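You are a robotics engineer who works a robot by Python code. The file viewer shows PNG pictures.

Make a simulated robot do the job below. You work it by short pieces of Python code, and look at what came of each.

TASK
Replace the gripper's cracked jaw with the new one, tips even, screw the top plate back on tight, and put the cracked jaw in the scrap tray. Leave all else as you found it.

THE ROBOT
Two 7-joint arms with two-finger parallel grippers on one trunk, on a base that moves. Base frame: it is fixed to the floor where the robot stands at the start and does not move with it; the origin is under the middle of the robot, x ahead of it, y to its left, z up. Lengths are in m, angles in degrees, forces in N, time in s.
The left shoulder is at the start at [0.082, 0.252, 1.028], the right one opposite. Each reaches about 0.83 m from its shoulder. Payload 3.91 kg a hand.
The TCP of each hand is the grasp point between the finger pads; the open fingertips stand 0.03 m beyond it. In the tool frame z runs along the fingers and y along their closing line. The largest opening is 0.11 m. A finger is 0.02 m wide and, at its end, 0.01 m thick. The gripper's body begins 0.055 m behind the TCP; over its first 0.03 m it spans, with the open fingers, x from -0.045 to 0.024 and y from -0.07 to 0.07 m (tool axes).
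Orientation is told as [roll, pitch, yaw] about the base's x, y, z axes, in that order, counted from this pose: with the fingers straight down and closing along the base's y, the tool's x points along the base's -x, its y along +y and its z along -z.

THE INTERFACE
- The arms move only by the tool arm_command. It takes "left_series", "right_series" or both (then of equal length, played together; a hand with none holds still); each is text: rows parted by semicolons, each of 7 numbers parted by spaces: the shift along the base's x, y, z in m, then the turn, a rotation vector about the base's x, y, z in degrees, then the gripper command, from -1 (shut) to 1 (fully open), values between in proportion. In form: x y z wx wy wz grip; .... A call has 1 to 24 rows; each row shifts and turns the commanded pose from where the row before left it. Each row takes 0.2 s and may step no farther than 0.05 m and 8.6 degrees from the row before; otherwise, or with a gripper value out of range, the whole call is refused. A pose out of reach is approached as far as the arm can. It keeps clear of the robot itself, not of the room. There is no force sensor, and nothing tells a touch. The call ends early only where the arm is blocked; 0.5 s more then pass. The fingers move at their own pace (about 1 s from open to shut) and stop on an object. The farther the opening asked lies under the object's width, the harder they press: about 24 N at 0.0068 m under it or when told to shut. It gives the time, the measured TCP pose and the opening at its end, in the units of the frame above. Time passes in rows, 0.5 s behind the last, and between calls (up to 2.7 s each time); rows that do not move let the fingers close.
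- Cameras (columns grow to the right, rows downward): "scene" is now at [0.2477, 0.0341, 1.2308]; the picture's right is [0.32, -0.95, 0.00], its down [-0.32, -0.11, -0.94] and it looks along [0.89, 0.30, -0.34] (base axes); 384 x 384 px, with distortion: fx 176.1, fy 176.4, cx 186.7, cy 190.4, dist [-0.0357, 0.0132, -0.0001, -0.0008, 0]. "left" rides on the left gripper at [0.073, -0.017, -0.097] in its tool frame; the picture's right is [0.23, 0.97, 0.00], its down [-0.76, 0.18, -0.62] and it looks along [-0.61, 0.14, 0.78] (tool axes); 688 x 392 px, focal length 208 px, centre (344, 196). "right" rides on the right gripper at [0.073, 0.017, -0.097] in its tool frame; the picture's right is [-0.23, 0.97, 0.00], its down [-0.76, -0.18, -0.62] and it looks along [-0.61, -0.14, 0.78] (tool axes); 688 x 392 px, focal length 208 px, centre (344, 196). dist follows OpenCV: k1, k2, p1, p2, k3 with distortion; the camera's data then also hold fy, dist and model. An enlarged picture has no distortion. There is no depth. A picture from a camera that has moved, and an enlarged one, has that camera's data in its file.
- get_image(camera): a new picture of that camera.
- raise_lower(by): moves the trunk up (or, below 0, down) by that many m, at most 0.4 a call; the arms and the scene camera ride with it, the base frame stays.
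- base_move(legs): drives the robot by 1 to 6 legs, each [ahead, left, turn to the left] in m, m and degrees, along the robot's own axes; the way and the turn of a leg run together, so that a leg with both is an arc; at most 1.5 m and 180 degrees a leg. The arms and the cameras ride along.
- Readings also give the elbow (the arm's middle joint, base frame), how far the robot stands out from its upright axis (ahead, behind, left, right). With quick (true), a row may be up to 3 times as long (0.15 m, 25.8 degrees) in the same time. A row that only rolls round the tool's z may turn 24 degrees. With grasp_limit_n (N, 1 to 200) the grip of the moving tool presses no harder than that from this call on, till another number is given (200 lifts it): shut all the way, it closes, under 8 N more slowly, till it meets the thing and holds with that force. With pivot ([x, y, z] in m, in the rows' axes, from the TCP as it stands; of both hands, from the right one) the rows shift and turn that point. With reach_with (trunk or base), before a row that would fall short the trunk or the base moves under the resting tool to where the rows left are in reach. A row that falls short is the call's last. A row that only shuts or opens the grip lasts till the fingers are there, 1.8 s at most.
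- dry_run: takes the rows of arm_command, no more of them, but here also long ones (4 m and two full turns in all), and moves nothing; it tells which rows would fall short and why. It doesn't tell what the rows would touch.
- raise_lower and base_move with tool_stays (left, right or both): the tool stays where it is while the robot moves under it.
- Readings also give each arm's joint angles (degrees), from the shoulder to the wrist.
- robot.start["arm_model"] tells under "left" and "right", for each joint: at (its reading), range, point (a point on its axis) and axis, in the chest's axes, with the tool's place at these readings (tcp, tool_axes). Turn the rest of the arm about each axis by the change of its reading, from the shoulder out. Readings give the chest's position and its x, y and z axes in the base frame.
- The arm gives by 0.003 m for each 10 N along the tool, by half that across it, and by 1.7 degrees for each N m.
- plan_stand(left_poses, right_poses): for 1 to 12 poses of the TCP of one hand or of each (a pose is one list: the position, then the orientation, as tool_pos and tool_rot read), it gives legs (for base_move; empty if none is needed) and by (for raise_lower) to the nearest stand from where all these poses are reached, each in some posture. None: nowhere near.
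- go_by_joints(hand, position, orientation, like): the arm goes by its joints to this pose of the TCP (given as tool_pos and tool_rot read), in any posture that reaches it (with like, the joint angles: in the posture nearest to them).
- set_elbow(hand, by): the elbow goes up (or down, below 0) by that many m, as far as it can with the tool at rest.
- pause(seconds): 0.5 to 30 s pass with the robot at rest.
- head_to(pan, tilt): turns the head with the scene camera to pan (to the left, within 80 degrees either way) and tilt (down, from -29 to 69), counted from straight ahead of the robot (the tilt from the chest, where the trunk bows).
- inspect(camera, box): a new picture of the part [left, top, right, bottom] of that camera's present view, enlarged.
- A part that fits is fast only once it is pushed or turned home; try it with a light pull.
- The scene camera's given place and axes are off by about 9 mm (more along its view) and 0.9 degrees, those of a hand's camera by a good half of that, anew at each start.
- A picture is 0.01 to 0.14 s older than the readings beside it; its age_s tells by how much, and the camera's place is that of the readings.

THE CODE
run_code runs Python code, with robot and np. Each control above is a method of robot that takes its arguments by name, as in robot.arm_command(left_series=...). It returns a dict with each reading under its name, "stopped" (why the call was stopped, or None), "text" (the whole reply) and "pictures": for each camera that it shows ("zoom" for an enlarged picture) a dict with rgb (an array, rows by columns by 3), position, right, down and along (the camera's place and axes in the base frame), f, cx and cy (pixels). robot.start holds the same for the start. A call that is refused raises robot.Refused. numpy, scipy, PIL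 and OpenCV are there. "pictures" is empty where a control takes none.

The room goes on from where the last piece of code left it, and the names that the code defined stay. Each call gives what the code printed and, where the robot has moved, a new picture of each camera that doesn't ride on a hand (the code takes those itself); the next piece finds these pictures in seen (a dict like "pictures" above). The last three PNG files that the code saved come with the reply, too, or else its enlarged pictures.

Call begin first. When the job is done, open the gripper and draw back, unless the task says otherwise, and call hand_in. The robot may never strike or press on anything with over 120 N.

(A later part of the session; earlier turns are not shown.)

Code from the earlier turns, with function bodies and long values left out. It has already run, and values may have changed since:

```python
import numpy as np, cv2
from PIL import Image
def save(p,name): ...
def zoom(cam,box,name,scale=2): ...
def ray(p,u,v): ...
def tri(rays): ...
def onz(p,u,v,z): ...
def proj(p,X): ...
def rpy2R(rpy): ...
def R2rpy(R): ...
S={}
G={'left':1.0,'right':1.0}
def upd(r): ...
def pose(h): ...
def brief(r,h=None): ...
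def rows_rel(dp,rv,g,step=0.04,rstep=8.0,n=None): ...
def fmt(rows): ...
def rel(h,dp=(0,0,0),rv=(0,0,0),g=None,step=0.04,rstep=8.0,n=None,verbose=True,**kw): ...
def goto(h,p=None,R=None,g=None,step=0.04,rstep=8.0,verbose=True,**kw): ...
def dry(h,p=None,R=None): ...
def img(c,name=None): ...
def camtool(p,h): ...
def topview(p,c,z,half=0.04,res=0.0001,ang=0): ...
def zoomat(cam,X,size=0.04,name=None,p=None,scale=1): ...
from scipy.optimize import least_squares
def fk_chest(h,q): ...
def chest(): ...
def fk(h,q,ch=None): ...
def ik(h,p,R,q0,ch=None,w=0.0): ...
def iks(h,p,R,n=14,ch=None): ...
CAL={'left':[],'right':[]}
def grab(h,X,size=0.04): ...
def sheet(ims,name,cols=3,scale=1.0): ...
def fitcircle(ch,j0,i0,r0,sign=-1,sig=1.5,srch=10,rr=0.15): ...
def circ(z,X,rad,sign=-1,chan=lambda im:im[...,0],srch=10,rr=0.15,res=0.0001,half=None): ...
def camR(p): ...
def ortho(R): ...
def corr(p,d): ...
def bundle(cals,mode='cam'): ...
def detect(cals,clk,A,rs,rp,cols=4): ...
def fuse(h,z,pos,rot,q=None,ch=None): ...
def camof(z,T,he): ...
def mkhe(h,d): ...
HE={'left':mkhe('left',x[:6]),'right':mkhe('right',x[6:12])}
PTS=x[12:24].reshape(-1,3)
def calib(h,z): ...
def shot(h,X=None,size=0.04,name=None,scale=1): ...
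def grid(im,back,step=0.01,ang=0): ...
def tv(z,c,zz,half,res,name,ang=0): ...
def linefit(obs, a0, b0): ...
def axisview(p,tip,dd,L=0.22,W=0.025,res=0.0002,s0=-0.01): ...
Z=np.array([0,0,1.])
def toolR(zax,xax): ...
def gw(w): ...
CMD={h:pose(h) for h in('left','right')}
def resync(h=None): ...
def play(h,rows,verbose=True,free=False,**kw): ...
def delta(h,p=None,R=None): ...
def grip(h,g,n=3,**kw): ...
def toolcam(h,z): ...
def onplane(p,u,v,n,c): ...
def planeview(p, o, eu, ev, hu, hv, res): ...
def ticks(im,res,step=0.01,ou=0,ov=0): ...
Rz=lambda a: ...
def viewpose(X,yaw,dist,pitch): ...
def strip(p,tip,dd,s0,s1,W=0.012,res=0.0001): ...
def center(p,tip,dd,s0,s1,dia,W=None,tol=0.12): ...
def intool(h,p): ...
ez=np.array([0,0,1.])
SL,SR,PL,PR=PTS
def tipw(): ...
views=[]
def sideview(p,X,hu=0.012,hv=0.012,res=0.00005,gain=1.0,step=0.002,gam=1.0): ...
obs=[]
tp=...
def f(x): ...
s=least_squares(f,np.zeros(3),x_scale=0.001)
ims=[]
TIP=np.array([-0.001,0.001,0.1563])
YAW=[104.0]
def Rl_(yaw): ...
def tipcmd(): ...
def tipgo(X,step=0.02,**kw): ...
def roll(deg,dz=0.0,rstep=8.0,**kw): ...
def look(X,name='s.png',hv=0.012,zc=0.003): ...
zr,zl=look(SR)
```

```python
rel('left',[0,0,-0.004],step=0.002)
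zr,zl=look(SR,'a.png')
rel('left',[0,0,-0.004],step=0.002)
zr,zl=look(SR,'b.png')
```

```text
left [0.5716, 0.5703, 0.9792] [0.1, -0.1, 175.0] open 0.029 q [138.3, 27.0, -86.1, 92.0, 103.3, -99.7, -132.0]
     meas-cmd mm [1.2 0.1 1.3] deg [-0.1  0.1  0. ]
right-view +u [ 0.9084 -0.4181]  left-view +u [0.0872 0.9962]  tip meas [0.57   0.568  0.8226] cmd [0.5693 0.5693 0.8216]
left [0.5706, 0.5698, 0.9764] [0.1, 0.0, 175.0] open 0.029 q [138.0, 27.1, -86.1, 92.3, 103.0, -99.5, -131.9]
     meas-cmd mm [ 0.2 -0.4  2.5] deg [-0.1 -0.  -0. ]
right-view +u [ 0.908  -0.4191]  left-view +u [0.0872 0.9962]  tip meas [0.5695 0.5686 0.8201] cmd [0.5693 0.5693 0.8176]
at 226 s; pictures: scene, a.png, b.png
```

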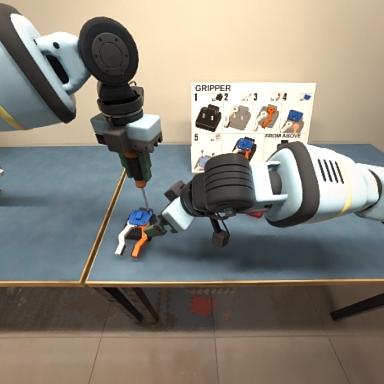

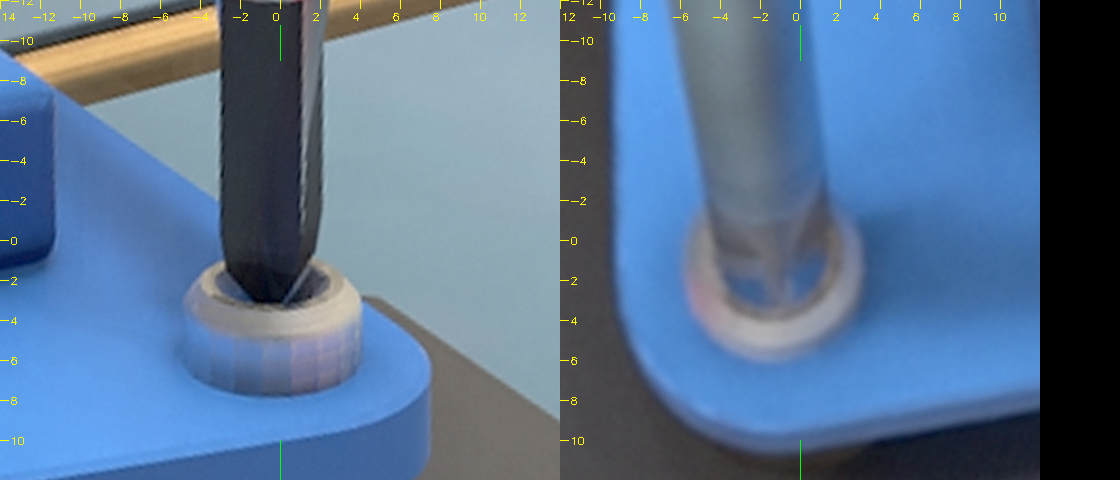

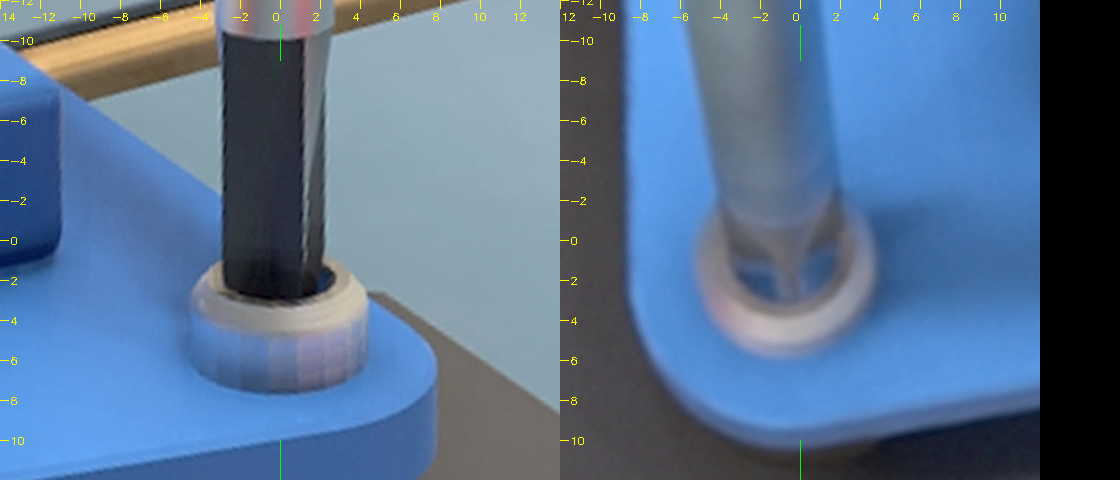

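```python
rel('left',[0,0,-0.002])
AC=np.array([0.525,0.585,0.81])
def asm():
    return robot.inspect(camera='right',box=[320,60,510,168])['pictures']['zoom']['rgb']
ref=asm()
roll(24,rstep=4)
now=asm(); sheet([ref[::-1,::-1],now[::-1,::-1]],'a.png',1)
zr,zl=look(SR,'b.png')
```

```text
left [0.5704, 0.5698, 0.9764] [-0.1, 0.2, 175.0] open 0.029 q [138.0, 27.1, -86.1, 92.4, 102.9, -99.5, -131.8]
     meas-cmd mm [-0.  -0.4  4.5] deg [ 0.1 -0.2  0. ]
left [0.5685, 0.5703, 0.9774] [0.0, 0.2, -161.1] open 0.029 q [139.2, 27.3, -87.7, 92.6, 103.9, -98.4, -108.1]
     meas-cmd mm [-1.4 -0.3  5.5] deg [ 0.1 -0.2 -0.1]
right-view +u [ 0.9075 -0.42  ]  left-view +u [-0.3256  0.9455]  tip meas [0.5691 0.5692 0.8202] cmd [0.5693 0.5693 0.8156]
at 229 s; pictures: scene, a.png, b.png
```

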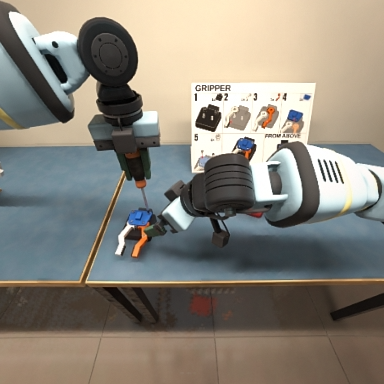

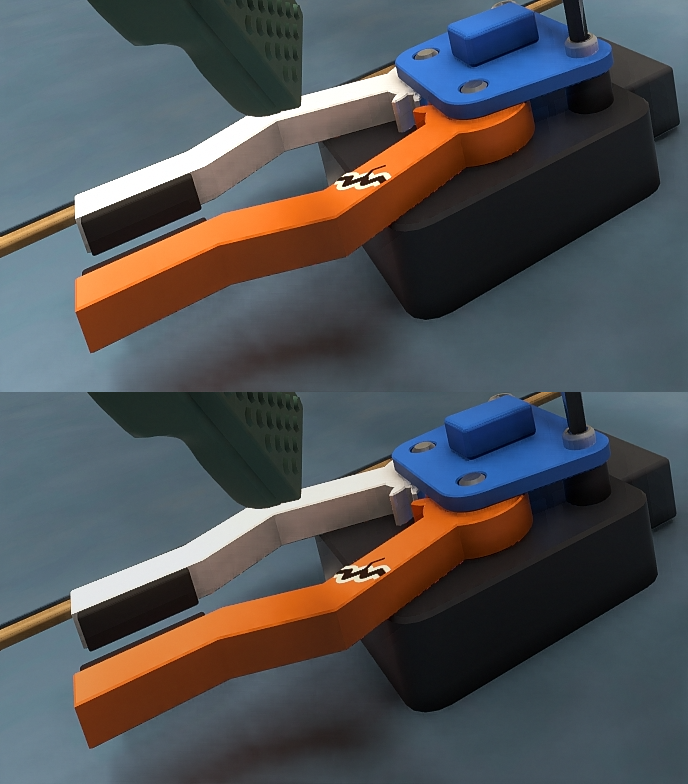

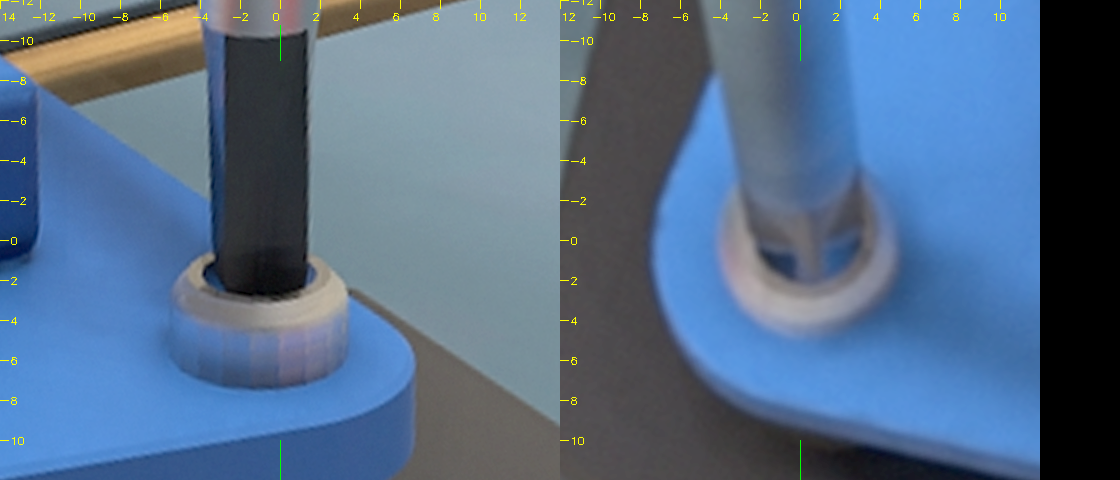

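```python
roll(66,dz=0.0002)
now=asm()
roll(180,dz=0.0008)
now2=asm(); sheet([now[::-1,::-1],now2[::-1,::-1]],'a.png',1)
zr,zl=look(SR,'b.png')
```

```text
left [0.5671, 0.5707, 0.9767] [0.1, 0.6, -95.1] open 0.029 q [143.7, 27.1, -93.7, 92.9, 107.3, -94.8, -42.9]
     meas-cmd mm [-1.2  0.3  4.6] deg [ 0.6 -0.1 -0.1]
left [0.569, 0.5682, 0.9771] [0.4, -0.6, 85.0] open 0.029 q [153.3, 25.0, -106.8, 92.0, 116.0, -86.7, 133.5]
     meas-cmd mm [-1.3  0.1  4.2] deg [0.6 0.3 0. ]
right-view +u [ 0.9063 -0.4226]  left-view +u [ 0.9962 -0.0872]  tip meas [0.567  0.5711 0.8215] cmd [0.5693 0.5693 0.8166]
at 236 s; pictures: scene, a.png, b.png
```

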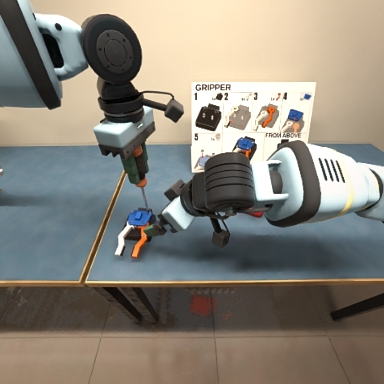

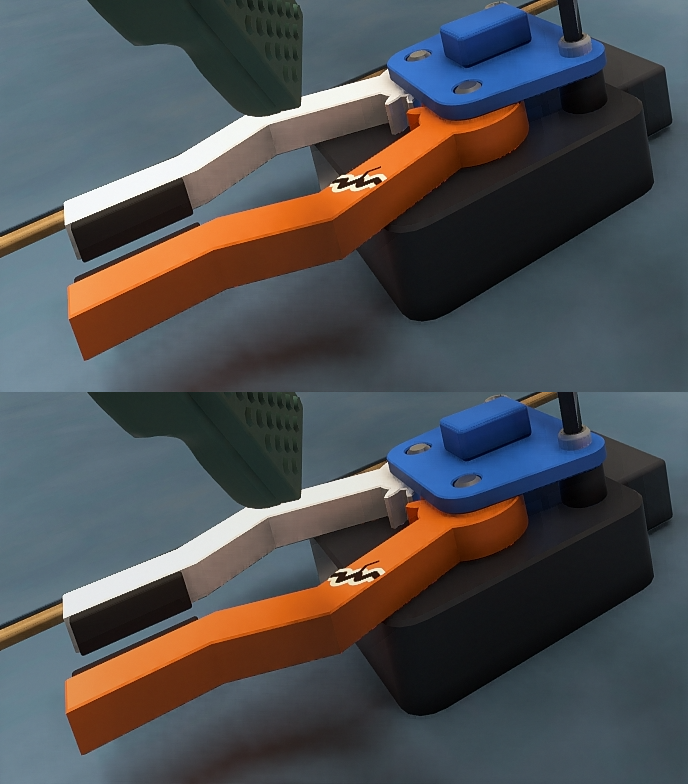

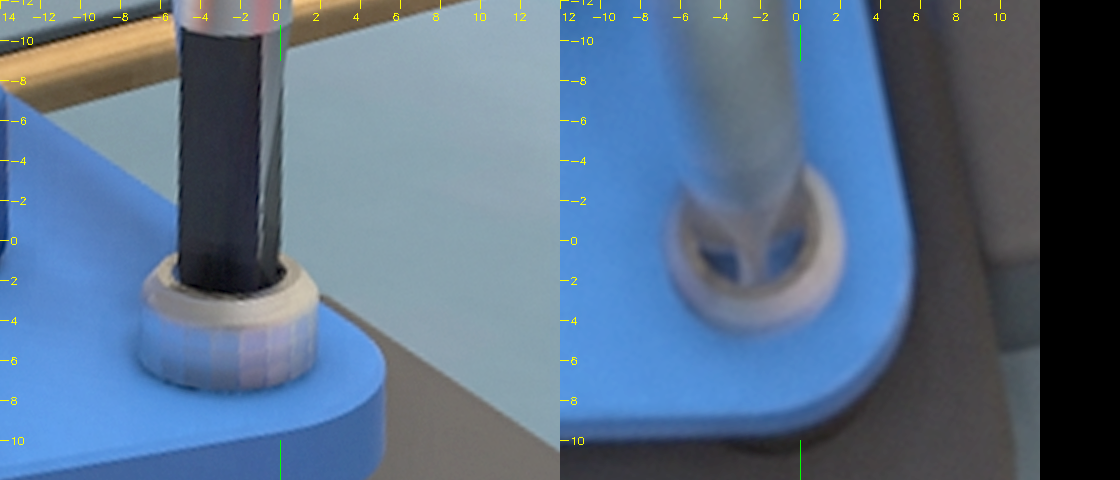

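```python
ASM={'c':PTS[2:].mean(0).copy(),'a':5.09}
def a2w(x,y,z=None,A=None):
    A=A or ASM; a=np.radians(A['a']); P=A['c']+x*np.array([np.cos(a),np.sin(a),0])+y*np.array([-np.sin(a),np.cos(a),0])
    if z is not None: P[2]=z
    return P
def w2a(P,A=None):
    A=A or ASM; return Rz(-A['a'])@(np.array(P)-A['c'])
print(w2a(SL),w2a(SR),w2a(PL),w2a(PR))
SX=0.0302; ZP=0.8197; ZS=0.8228
def findplate(z,use=('PL','PR','SL','SR'),srch=30,name='f.png',zs={},update=True):
    loc={'PL':(0,0.016,ZP),'PR':(0,-0.016,ZP),'SL':(SX,0.022,zs.get('SL',ZS)),'SR':(SX,-0.022,zs.get('SR',ZS))}
    M=[];Q=[];vs=[]
    for k in use:
        X=a2w(*loc[k]); P,r,s_,v=circ(z,X,0.0024 if k[0]=='P' else 0.0029,sign=-1 if k[0]=='P' else 1,srch=srch,rr=0.04,half=0.009)
        M.append(loc[k][:2]);Q.append(P[:2]);vs.append(v)
    M=np.array(M);Q=np.array(Q); m=M-M.mean(0);q=Q-Q.mean(0)
    a=np.arctan2((m[:,0]*q[:,1]-m[:,1]*q[:,0]).sum(),(m*q).sum()); R=np.array([[np.cos(a),-np.sin(a)],[np.sin(a),np.cos(a)]])
    c=Q.mean(0)-R@M.mean(0); res=np.linalg.norm(Q-(M@R.T+c),axis=1)
    print('asm',c,round(np.degrees(a),2),'res mm',np.round(res*1e3,2))
    if name: sheet(vs,name,4)
    A={'c':np.array([c[0],c[1],ZP]),'a':np.degrees(a)}
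    if update and res.max()<0.0006: ASM.update(A)
    return A,res.max()
rel('left',[0,0,0.014],step=0.004)
rel('left',rv=[0,0,-270],rstep=22,free=True); YAW[0]-=270
zl=shot('left',a2w(0.015,0),0.045,'a.png'); findplate(zl,('PL','PR','SL'))
zr,zl=look(a2w(SX,-0.022,ZS),'b.png')
```

```text
[0.0301 0.022  0.0031] [ 0.0301 -0.022   0.0031] [-0.     0.016  0.   ] [ 0.    -0.016 -0.   ]
left [0.5689, 0.5681, 0.9861] [-0.1, 0.0, 85.0] open 0.029 q [153.8, 25.2, -106.0, 91.7, 116.4, -87.2, 133.4]
     meas-cmd mm [-1.4  0.  -0.8] deg [-0.  -0.1 -0. ]
left [0.5704, 0.567, 0.9862] [0.0, 0.1, 175.2] open 0.029 q [135.8, 26.1, -81.0, 91.5, 101.1, -103.7, -130.9]
     meas-cmd mm [ 0.1 -1.1 -0.7] deg [ 0.  -0.1  0.2]
asm [0.5373 0.5868] 5.56 res mm [0.43 0.24 0.31]
right-view +u [ 0.9068 -0.4216]  left-view +u [0.0872 0.9962]  tip meas [0.5697 0.5665 0.8295] cmd [0.5692 0.5668 0.8304]
at 240 s; pictures: scene, a.png, f.png, b.png
```

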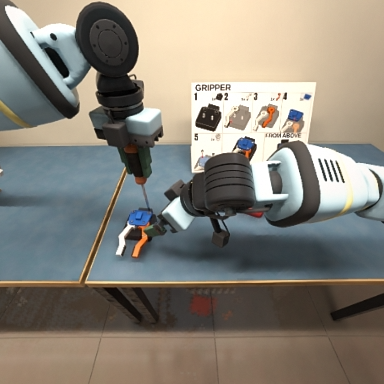

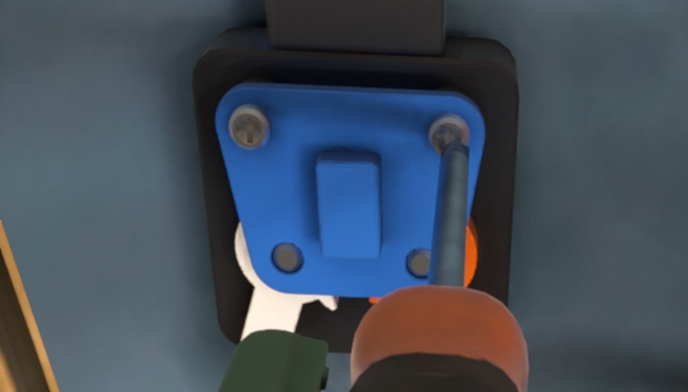

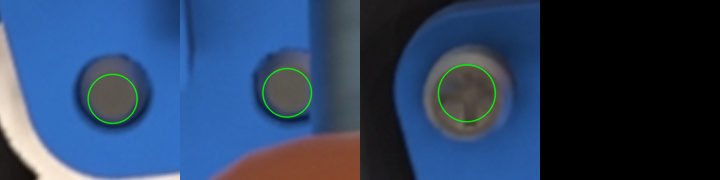

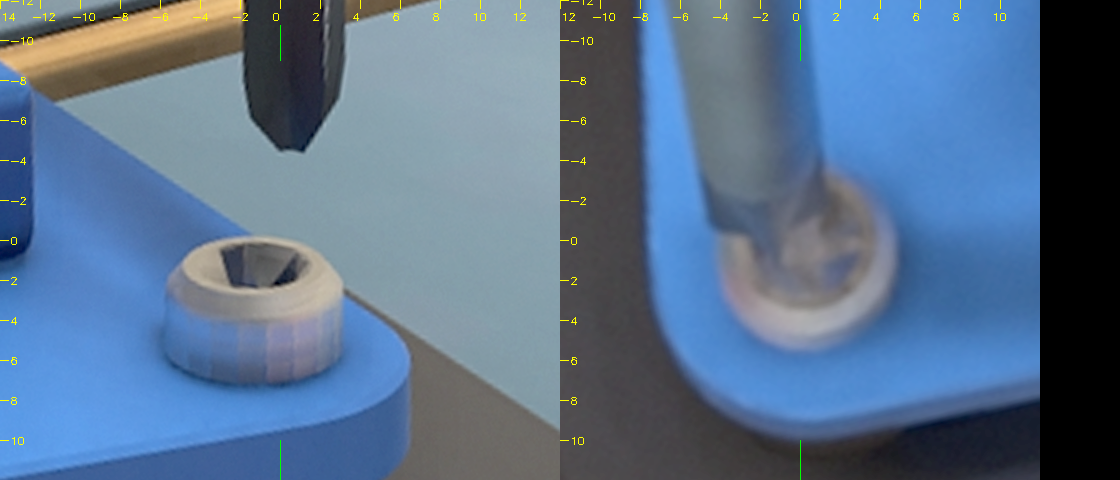

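```python
seat=np.array([0.5678,0.5685,0.8183])  # commanded tip point when seated with ~8 N
def sv(X,hv=0.012,zc=0.003,hu=0.009,res=0.00006):
    zr=shot('right',np.array(X)+Z*zc,0.02); return sideview(zr,np.array(X)+Z*zc,hu,hv,res,1.3,gam=0.7)[0]
def stroke(seat,deg,Xs,pitch=0.0008,lift=0.011):
    ims=[]
    tipgo(seat+Z*0.008,verbose=False); tipgo(seat,step=0.003,verbose=False); ims.append(sv(Xs))
    r=roll(deg,dz=pitch*deg/360,verbose=False); print('end',S['left_joint angles'][6],np.round(r['e']*1e3,1),r['er'].round(1)); ims.append(sv(Xs))
    seat[2]+=pitch*deg/360
    rel('left',[0,0,lift],step=0.004,verbose=False); ims.append(sv(Xs))
    rel('left',rv=[0,0,-deg],rstep=22,verbose=False); YAW[0]-=deg
    return ims
Xs=np.array([0.5678,0.5685,0.8228])
ims=[]
for k in range(2): ims+=stroke(seat,270,Xs)
sheet(ims,'s.png',3)
```

```text
end 134.0 [-2.1  1.3  3.1] [ 0.4  0.4 -0.2]
end 133.9 [-1.4  0.6  1.8] [0.5 0.2 0.3]
at 267 s; pictures: scene, s.png
```

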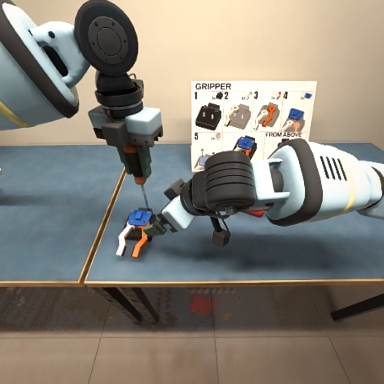

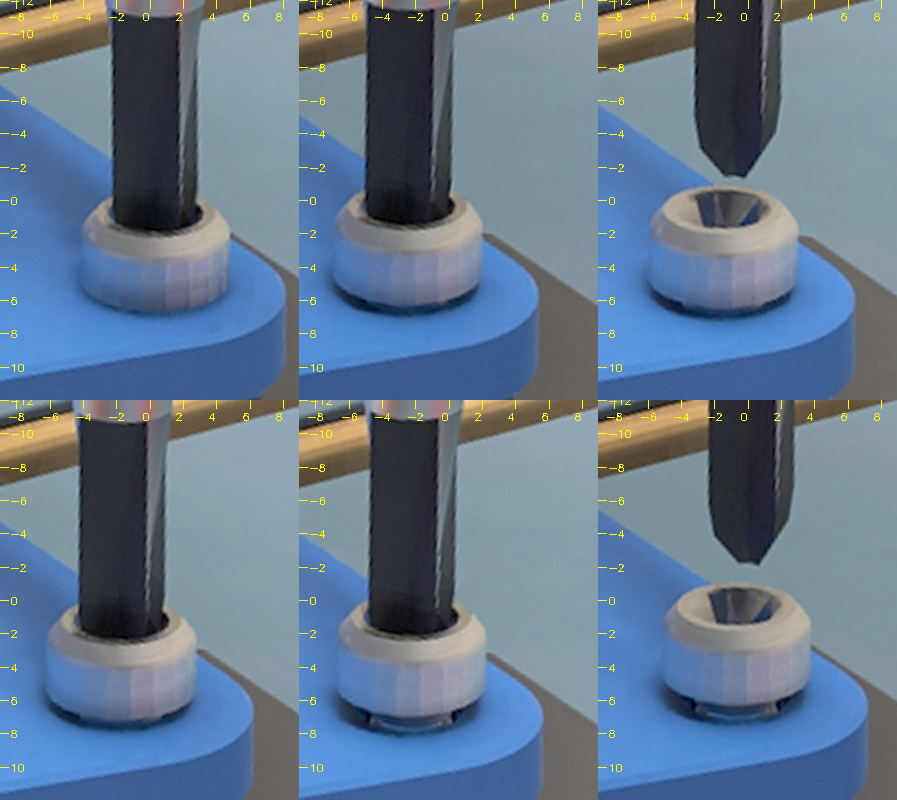

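```python
def offs(Xh,dbg=None,dia=0.009):
    # returns tip minus head (xy), from both cameras
    Xh=np.array(Xh,float)
    zr=shot('right',Xh+Z*0.012,0.028); zl=shot('left',Xh,0.043)
    p,R=zl['T']; tp=p+R@TIP; dn=(R@TIP)/np.linalg.norm(TIP)
    Hr,w,d=center(zr,Xh-Z*0.0034,-Z,0,0.002,dia,W=0.009,tol=0.06)
    Tr,w2,d2=center(zr,tp,dn,0.0165,0.021,0.006,W=0.007,tol=0.06); Tr=Tr+dn*0.019
    v=Xh-zr['position']; e1=np.cross(v,Z); e1/=np.linalg.norm(e1)
    Hl,r,s_,vis=circ(zl,Xh-Z*0.002,dia/2,sign=-1,srch=26,rr=0.03,half=0.01)
    Tl,w3,d3=center(zl,tp,dn,0.025,0.05,0.0058,W=0.006,tol=0.06); Tl=Tl+dn*0.0375
    v=Xh-zl['position']; e2=np.cross(v,Z); e2/=np.linalg.norm(e2)
    m=np.array([(Tr-Hr)@e1,(Tl-Hl)@e2]); A=np.array([e1[:2],e2[:2]])
    e=np.linalg.solve(A.T@A+0.01*np.eye(2),A.T@m)
    print('  offs meas',np.round(m*1e3,2),'e',np.round(e*1e3,2),'dias',np.round(np.array([d,d2,2*r,d3])*1e3,1),'w3',round(w3*1e3,2),'det',round(np.linalg.det(A),2))
    if dbg is not None: dbg.append(vis)
    return np.r_[e,0]
def stroke(seat,deg,Xs,pitch=0.0008,lift=0.012,dbg=None):
    ims=[]
    tipgo(seat+Z*0.010,verbose=False)
    e=offs(Xs,dbg)
    if np.linalg.norm(e)>0.0035: raise Exception('large offset')
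    seat-=0.8*e; Xs[:2]=seat[:2]
    tipgo(seat+Z*0.007,verbose=False); tipgo(seat,step=0.003,verbose=False); ims.append(sv(Xs))
    r=roll(deg,dz=pitch*deg/360,verbose=False); print('end',S['left_joint angles'][6],np.round(r['e']*1e3,1),r['er'].round(1),'seat',seat); ims.append(sv(Xs))
    seat[2]+=pitch*deg/360; Xs[2]+=pitch*deg/360
    rel('left',[0,0,lift],step=0.004,verbose=False); ims.append(sv(Xs))
    rel('left',rv=[0,0,-deg],rstep=22,verbose=False); YAW[0]-=deg
    return ims
Xs=np.array([0.5668,0.569,0.8245]); dbg=[]
ims=[]
for k in range(2): ims+=stroke(seat,270,Xs,dbg=dbg)
sheet(ims,'s.png',3); sheet(dbg,'f.png',4)
```

```text
offs meas [0.58 0.22] e [0.74 0.25] dias [9.1 5.8 9.2 6. ] w3 0.0 det 0.9
end 134.3 [-0.5  1.3  1.9] [0.3 0.4 0.1] seat [0.5672 0.5683 0.8195]
  offs meas [ 1.61 -0.19] e [ 1.71 -0.07] dias [9.1 5.9 9.4 6. ] w3 0.0 det 0.88
end 133.6 [-1.1  0.7  2.4] [ 0.6  0.4 -0.3] seat [0.5658 0.5684 0.8201]
at 294 s; pictures: scene, s.png, f.png
```

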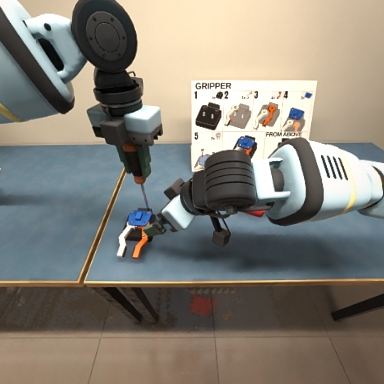

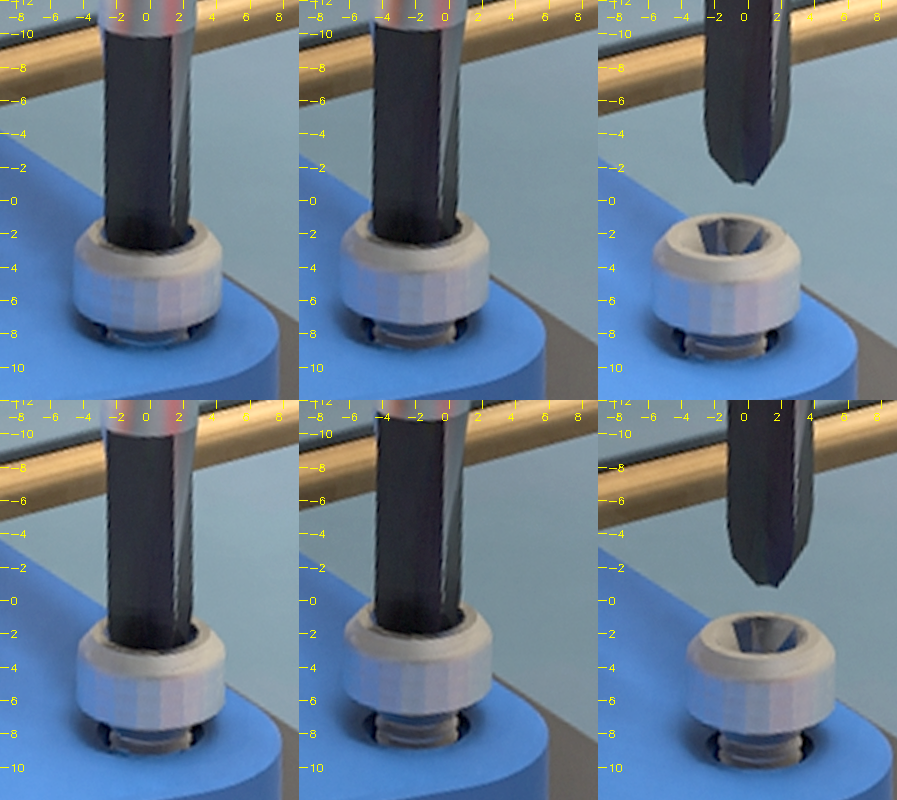

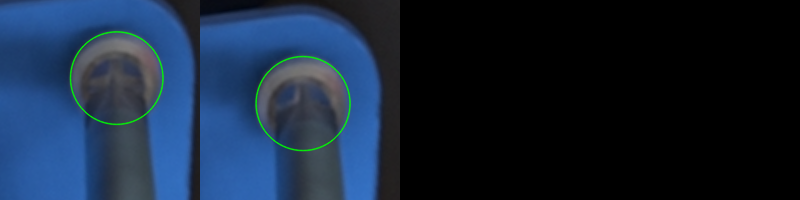

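```python
dbg=[];ims=[]
for k in range(1): ims+=stroke(seat,270,Xs,dbg=dbg)
sheet(ims,'s.png',3)
```

```text
offs meas [0.6  0.68] e [0.96 0.73] dias [8.7 5.7 9.1 6. ] w3 0.0 det 0.89
end 133.4 [-0.7  0.8  2.5] [ 0.2  0.3 -0.5] seat [0.5651 0.5678 0.8207]
at 308 s; pictures: scene, s.png
```

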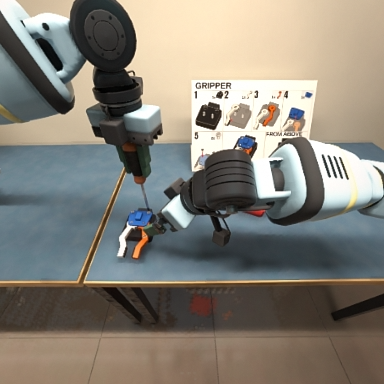

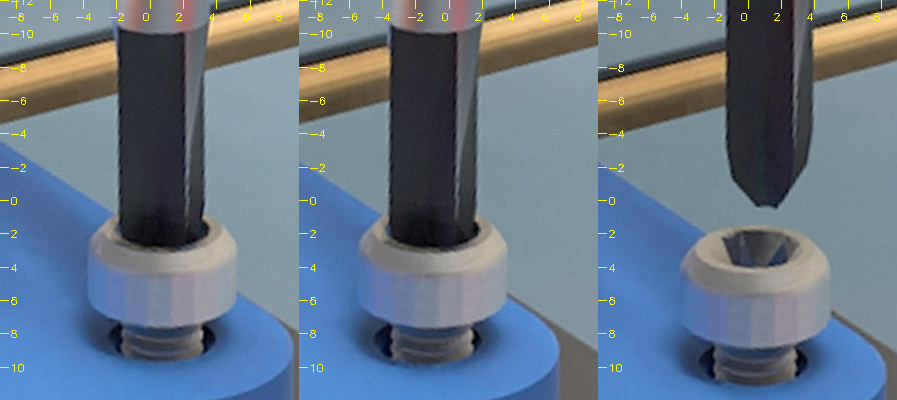

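```python
dbg=[];ims=[]
for k in range(1): ims+=stroke(seat,270,Xs,dbg=dbg)
sheet(ims,'s.png',3)
```

```text
offs meas [0.15 0.68] e [0.46 0.7 ] dias [9.  5.9 9.  5.9] w3 0.15 det 0.89
end 133.8 [-1.3 -0.8  1.4] [ 0.2  0.2 -0.6] seat [0.5647 0.5672 0.8213]
at 324 s; pictures: scene, s.png
```

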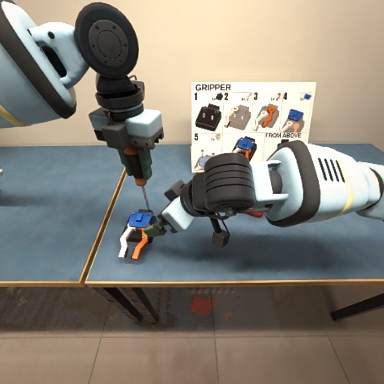

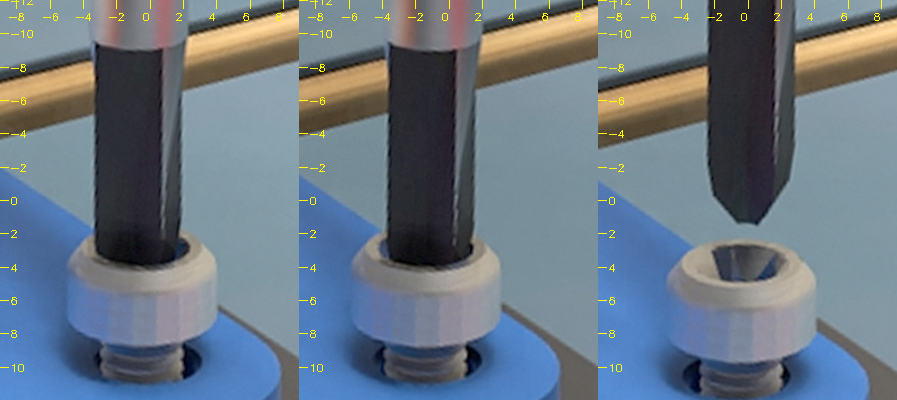

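```python
rel('left',[0,0,0.04],step=0.01)
rel('right',[-0.01,-0.04,0.07])
r=upd(robot.base_move(legs=[[-0.02,0.13,0]])); print(r['text']); resync()
SLg=np.array([0.561,0.611,ZS])
for yaw in (5,20,30):
    hd=np.array([np.cos(np.radians(yaw)),np.sin(np.radians(yaw)),0]); W=SLg-hd*0.06; W[2]=0.875
    print(yaw,ik('right',W,[0,-40,yaw],S['right_joint angles'],w=1))
print('hold',ik('right',np.array([0.52,0.585,0.812]),[0,-42,6],S['right_joint angles'],w=1))
```

```text
left [0.5663, 0.5645, 1.0265] [0.0, 0.1, 174.7] open 0.0289 q [144.1, 25.3, -85.1, 88.6, 108.0, -103.4, -132.6]
     meas-cmd mm [ 0.7 -1.6 -3.7] deg [-0.  -0.1 -0.3]
right [0.5344, 0.461, 0.9441] [0.2, -39.9, 69.8] open 0.11 q [125.1, 29.9, -79.0, 122.0, -107.6, 67.2, -140.5]
     meas-cmd mm [-0.7  0.8 -1.2] deg [-0.   0.1 -0.1]
clock: 328.2
left_tool_pos: [0.5148, 0.6862, 1.0266]
left_tool_rot: [0.0, 0.1, 174.7]
left_opening: 0.0289
left_joint angles: [144.1, 25.3, -85.1, 88.6, 108.0, -103.4, -132.5]
left_elbow: [0.3127, 0.9063, 1.1373]
right_tool_pos: [0.4849, 0.5826, 0.9441]
right_tool_rot: [0.2, -39.9, 69.8]
right_opening: 0.11
right_joint angles: [125.1, 30.0, -79.0, 122.0, -107.6, 67.2, -140.6]
right_elbow: [0.4987, 0.1676, 1.0389]
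trunk travel left (down, up): [-0.288, 0.227]
robot x, y, heading: [0.0321, 0.4591, 13.4]
stands out: [0.622, 0.317, 0.435, 0.458]
chest position: [0.0964, 0.4754, 1.0389]
chest axes: [[0.8034, 0.1945, -0.5628], [-0.2355, 0.9719, -0.0003], [0.5469, 0.1327, 0.8266]]
head pan, tilt: [0.0, 45.0]
5 (array([ 138.9833,    3.736 , -104.0436,  110.1144, -116.8426,   90.1659,  -62.6655]), np.float64(0.00389641511395778))
20 (array([ 134.8958,   12.869 , -100.9155,  117.8123, -124.4558,   85.0121,  -76.7578]), np.float64(0.0038418465546303693))
30 (array([ 130.9391,   19.217 ,  -97.6531,  121.1067, -127.8161,   80.6652,  -88.7653]), np.float64(0.004172407360102241))
hold (array([ 131.9891,    6.6729, -110.3133,  111.4811, -128.4506,   87.693 ,  -60.8277]), np.float64(0.004240300178392665))
at 328 s; pictures: scene
```

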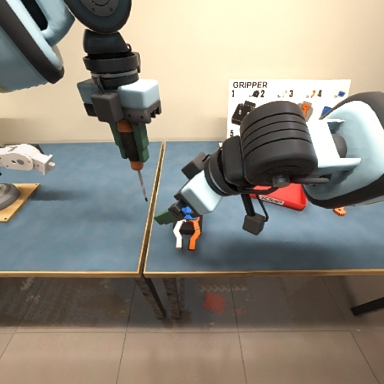

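```python
rel('left',[0,0.06,0.0],free=True)
print(dry('right',[0.56,0.585,0.89],[0,0,6]))
goto('right',[0.53,0.585,0.93],[0,0,6],free=True)
goto('right',[0.575,0.585,0.89],[0,0,6],free=True,step=0.02)
ASM['c']=ASM['c']+np.array([-0.003,-0.001,0])
z=shot('right',a2w(0.01,0),0.055,'a.png'); findplate(z,('PL','PR','SL'),srch=40)
im,back=topview(z,a2w(0.005,0),0.8018,0.06,0.00015,ASM['a']); Image.fromarray(ticks((255*(im/255.)**0.6).astype(np.uint8),0.00015,0.01,0,-0.005)).save('t.png')
```

```text
left [0.5145, 0.7463, 1.0263] [0.1, 0.1, 174.7] open 0.0289 q [142.9, 32.4, -84.0, 89.2, 106.0, -105.7, -138.9]
     meas-cmd mm [-0.3  0.1 -0.3] deg [-0.1  0.  -0. ]
every row is in reach
right [0.5297, 0.5831, 0.9312] [0.1, 0.0, 5.8] open 0.11 q [130.7, 10.6, -82.4, 86.1, -84.2, 99.1, -95.8]
     meas-cmd mm [-0.3 -1.9  1.2] deg [ 0.1  0.  -0.2]
right [0.5763, 0.5848, 0.8891] [0.0, 0.1, 5.9] open 0.11 q [127.2, 9.7, -85.0, 77.5, -88.3, 96.0, -104.3]
     meas-cmd mm [ 1.3 -0.2 -0.9] deg [-0.   0.1 -0.1]
asm [0.5318 0.5852] 6.84 res mm [0.22 0.32 0.37]
at 333 s; pictures: scene, a.png, f.png, t.png
```

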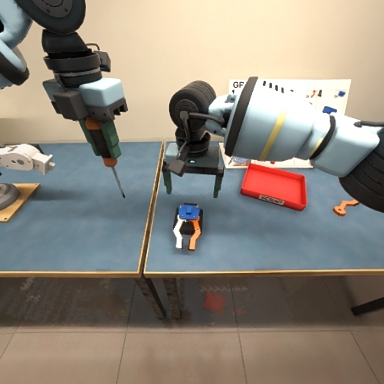

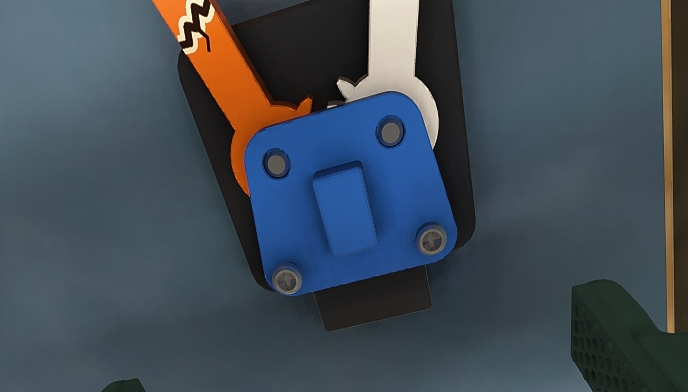

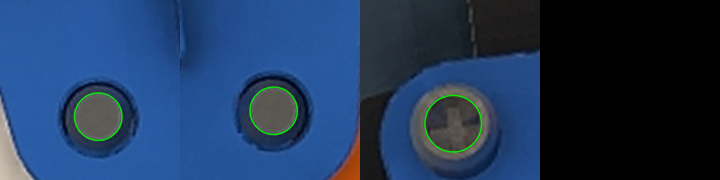

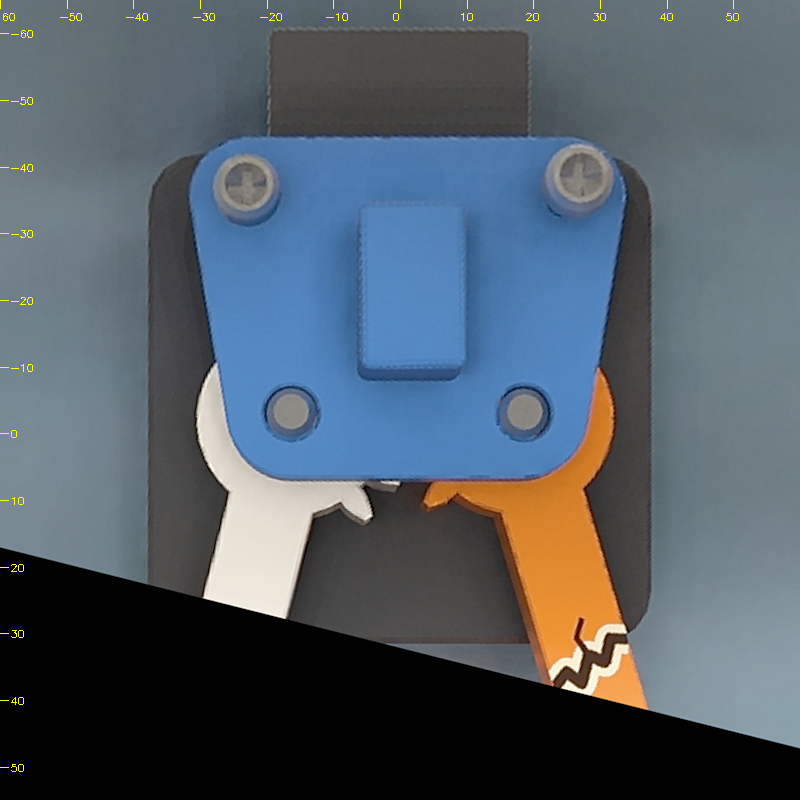

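```python
def holdpose():
    return a2w(-0.011,0,0.8125),rpy2R([0,-42,ASM['a']])
Pq,Rq=holdpose()
print(dry('right',Pq-Rq[:,2]*0.07,Rq))
goto('right',Pq-Rq[:,2]*0.07+Z*0.03,Rq,free=True,step=0.025)
print(dry('right',Pq,Rq))
goto('right',Pq+Z*0.04-Rq[:,2]*0.02,Rq,free=True,step=0.02)
goto('right',Pq+Z*0.012,Rq,free=True,step=0.012)
shot('right',None,name='a.png')
zoom('scene',[140,160,240,260],'z1.png');
```

```text
every row is in reach
right [0.4744, 0.577, 0.8943] [0.3, -42.1, 6.6] open 0.11 q [135.6, 7.8, -97.9, 120.0, -120.5, 99.2, -61.7]
     meas-cmd mm [ 0.  -1.3 -0.2] deg [ 0.2 -0.1 -0. ]
every row is in reach
right [0.5084, 0.5835, 0.8674] [-0.3, -42.0, 7.1] open 0.11 q [133.2, 8.8, -101.6, 115.0, -124.7, 94.6, -65.4]
     meas-cmd mm [0.8 1.2 0. ] deg [-0.2 -0.   0.1]
right [0.52, 0.5836, 0.8245] [-0.3, -42.2, 7.0] open 0.11 q [129.3, 8.6, -105.9, 112.2, -130.0, 91.1, -64.9]
     meas-cmd mm [-0.9 -0.3 -0. ] deg [-0.2 -0.2 -0. ]
at 337 s; pictures: scene, a.png, z1.png
```

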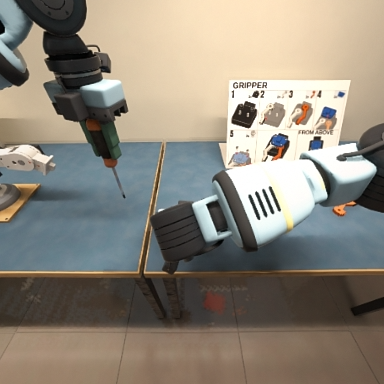

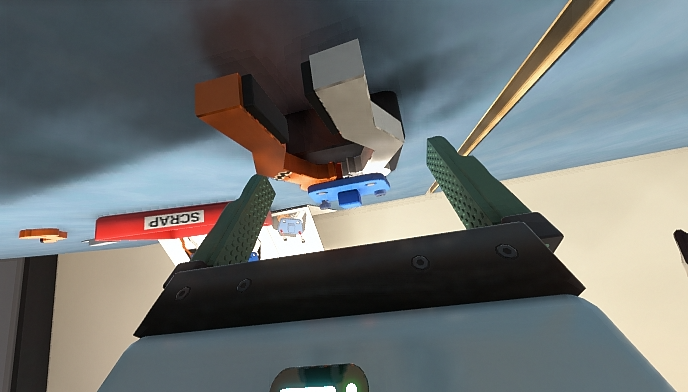

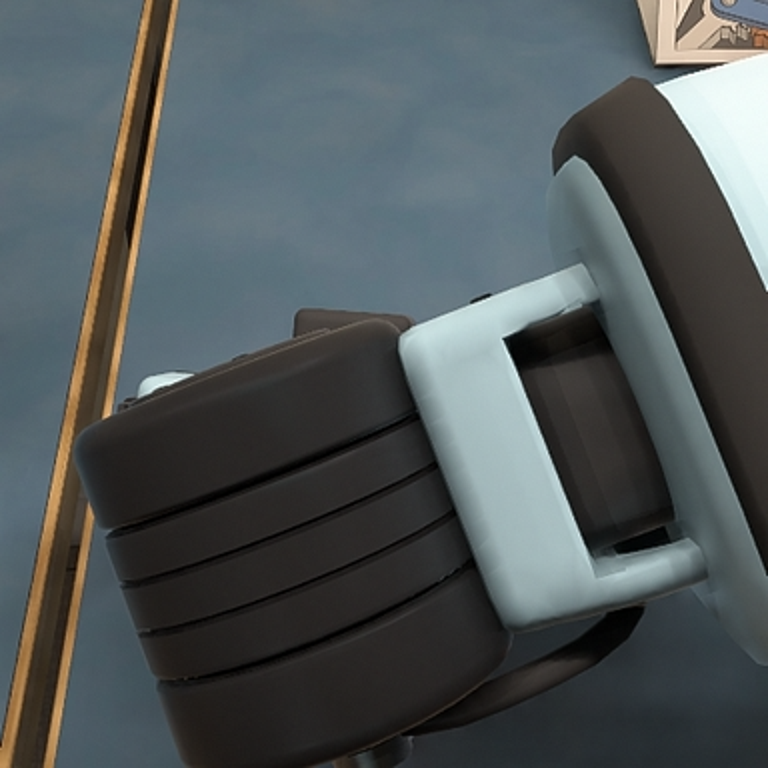

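```python
goto('right',Pq,Rq,step=0.004)
grip('right',gw(0.082)); grip('right',-1)
shot('right',None,name='a.png')
rel('left',rv=[0,0,90],rstep=22,free=True); YAW[0]=-95
Xs=a2w(SX,0.022,ZS)
tipgo(Xs+Z*0.045,free=True); tipgo(Xs+Z*0.012,free=True,step=0.01)
zl=shot('left',a2w(0.015,0),0.045,'b.png'); findplate(zl,('PL','PR','SL'),name=None)
Xs=a2w(SX,0.022,ZS)
tipgo(Xs+Z*0.005,free=True,step=0.005)
zr,zl=look(Xs)
```

```text
right [0.522, 0.5831, 0.8142] [-0.3, -42.2, 7.0] open 0.11 q [128.2, 8.3, -107.0, 111.7, -131.4, 90.5, -64.3]
     meas-cmd mm [ 1.1 -0.8  1.7] deg [-0.2 -0.2 -0. ]
right [0.5221, 0.5829, 0.8142] [0.3, -42.1, 6.6] open 0.0822 q [128.1, 8.6, -107.0, 111.9, -131.6, 90.2, -64.1]
     meas-cmd mm [ 1.2 -1.   1.7] deg [ 0.2 -0.1 -0. ]
right [0.5221, 0.5829, 0.8142] [0.3, -42.1, 6.6] open 0.0757 q [128.1, 8.6, -107.0, 111.9, -131.6, 90.2, -64.1]
     meas-cmd mm [ 1.2 -1.   1.7] deg [ 0.2 -0.1 -0. ]
left [0.5157, 0.7463, 1.0277] [0.1, 0.2, -95.3] open 0.0289 q [149.5, 32.3, -93.4, 89.0, 111.1, -100.3, -51.0]
     meas-cmd mm [1.  0.1 1.2] deg [ 0.1 -0.1 -0. ]
left [0.5583, 0.6121, 1.0234] [-0.2, 0.1, -94.9] open 0.0289 q [147.5, 10.5, -92.4, 73.2, 111.5, -98.5, -44.7]
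     meas-cmd mm [ 0.   0.4 -0.7] deg [0.1 0.2 0.1]
left [0.5583, 0.6122, 0.9901] [-0.2, 0.1, -94.9] open 0.0289 q [145.3, 11.5, -94.4, 76.6, 110.1, -94.9, -43.4]
     meas-cmd mm [ 0.   0.5 -1. ] deg [0.1 0.2 0.1]
asm [0.5318 0.5853] 6.81 res mm [0.09 0.08 0.13]
left [0.5583, 0.611, 0.9842] [-0.2, 0.1, -94.9] open 0.0289 q [144.7, 11.7, -94.6, 77.2, 109.6, -94.3, -43.1]
     meas-cmd mm [ 0.  -0.8  0.1] deg [0.1 0.2 0.1]
right-view +u [ 0.1606 -0.987 ]  left-view +u [-0.9962  0.0872]  tip meas [0.5589 0.6101 0.8275] cmd [0.559  0.6106 0.8278]
at 346 s; pictures: scene, a.png, b.png, s.png
```

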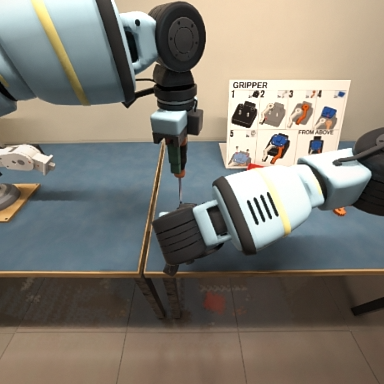

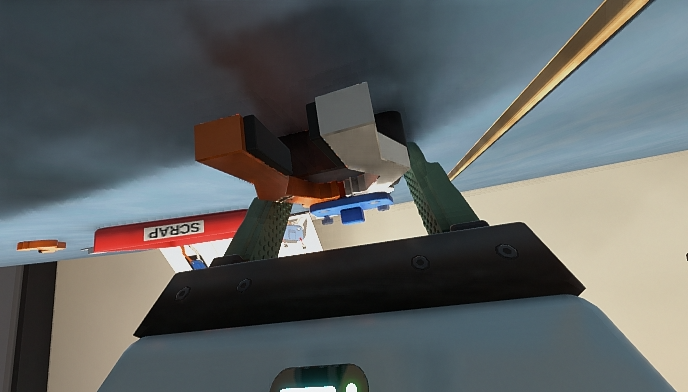

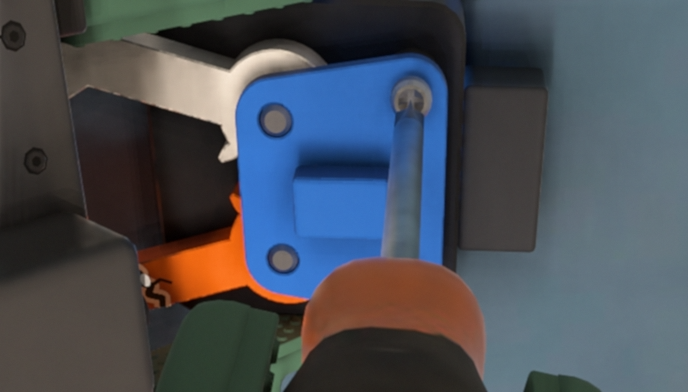

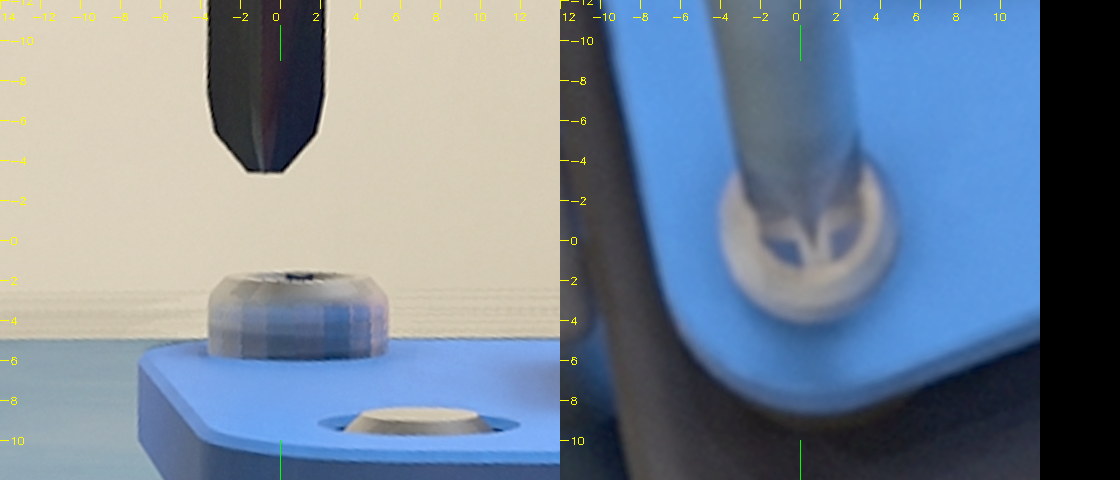

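```python
def lat_r(Xh,gap,name=None):
    # lateral offset (tip - head) seen by the right camera, along e1; also heights
    Xh=np.array(Xh,float); zr=shot('right',Xh+Z*0.003,0.02)
    res=0.00005; d=Xh-zr['position']; d[2]=0; d/=np.linalg.norm(d); eu=np.cross(d,Z)
    im=planeview(zr,Xh,eu,-Z,0.008,0.014,res); g=im.astype(float).mean(2); nv,nu=g.shape
    bg=np.median(g[20:120,:30]); dark=g<0.35*bg
    rows=np.where(dark[:nv//2+60].sum(1)>22)[0]
    # tip bottom: end of first run of rows
    k=0
    while k+1<len(rows) and rows[k+1]==rows[k]+1: k+=1
    ib=rows[k]; band=g[max(ib-110,0):ib-60].mean(0); thr=(bg+band.min())/2; js=np.where(band<thr)[0]; jt=(js.min()+js.max())/2
    Hr,w,dia=center(zr,Xh-Z*0.0025,-Z,0,0.002,0.009,W=0.008,tol=0.04)
    uh=(Hr-Xh)@eu; ut=(jt-nu/2)*res
    if name is not None: name.append(ticks((255*np.clip(im/255.*1.3,0,1)**0.7).astype(np.uint8),res,0.002))
    return ut-uh,eu,(nv/2-ib)*res,dia
out=[];ims=[]
for d in (0,-90,180,90,-270):
    if d: roll(d,free=True,verbose=False)
    m,eu,zt,dia=lat_r(Xs,0.005,ims); out.append((YAW[0],m,eu)); print(YAW[0],round(m*1e3,2),round(zt*1e3,1),round(dia*1e3,1))
A=np.array([[*(Rl_(y).T@eu)[:2],1] for y,m,eu in out]); x=np.linalg.lstsq(A,np.array([m for y,m,eu in out]),rcond=None)[0]; print(x*1e3,(A@x-np.array([m for y,m,eu in out]))*1e3)
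sheet(ims,'s.png',5,0.7)
```

```text
-95 -1.55 6.4 8.9
-185 -1.92 5.7 8.9
-5 -1.0 6.4 8.9
85 -0.7 6.1 8.9
-185 -1.62 5.6 8.9
[ 0.3074 -0.5164 -1.275 ] [-0.1499  0.2251  0.15   -0.15   -0.0751]
at 364 s; pictures: scene, s.png
```

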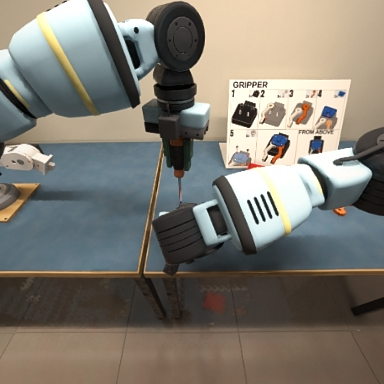

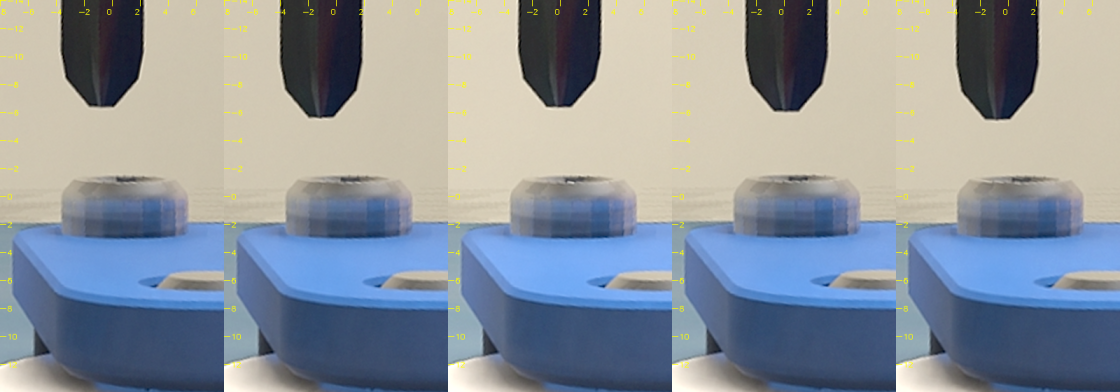

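```python
TIP=TIP+np.array([0.0003,-0.0005,0])
seat=Xs+eu*0.0013; seat[2]=0.8150
def sv2(X,zc=0.002): 
    zr=shot('right',np.array(X)+Z*zc,0.02); return sideview(zr,np.array(X)+Z*zc,0.008,0.010,0.00006,1.3,gam=0.7)[0]
def stroke2(seat,deg,Xs,pitch=0.0008,lift=0.013,rewind=True,hover=0.011):
    ims=[]
    tipgo(seat+Z*hover,verbose=False)
    m,eu,zt,dia=lat_r(Xs,0.005); print(' lat',round(m*1e3,2),'tip z',round(zt*1e3,1),round(dia*1e3,1))
    if abs(m)>0.003: raise Exception('large offset')
    seat-=0.5*m*eu
    tipgo(seat+Z*(hover-0.002),verbose=False); tipgo(seat,step=0.003,verbose=False); ims.append(sv2(Xs))
    r=roll(deg,dz=pitch*deg/360,verbose=False); print('end',S['left_joint angles'][6],np.round(r['e']*1e3,1),r['er'].round(1),'seat',seat,S['left_opening']); ims.append(sv2(Xs))
    seat[2]+=pitch*deg/360; Xs[2]+=pitch*deg/360
    rel('left',[0,0,lift],step=0.004,verbose=False,free=True); ims.append(sv2(Xs))
    if rewind: rel('left',rv=[0,0,-deg],rstep=22,verbose=False,free=True); YAW[0]-=deg
    return ims
ims=stroke2(seat,270,Xs)
seat[2]+=0.0015
ims+=stroke2(seat,270,Xs)
sheet(ims,'s.png',3)
```

```text
lat -0.05 tip z 5.4 8.9
end 133.2 [-0.5  0.1  4.4] [0.2 0.2 0. ] seat [0.5594 0.6094 0.815 ] 0.0289
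 lat 0.7 tip z 5.4 8.9
end 135.4 [-2.  -0.4  3.7] [-0.1  0.  -0. ] seat [0.5593 0.6098 0.8171] 0.0289
at 392 s; pictures: scene, s.png
```

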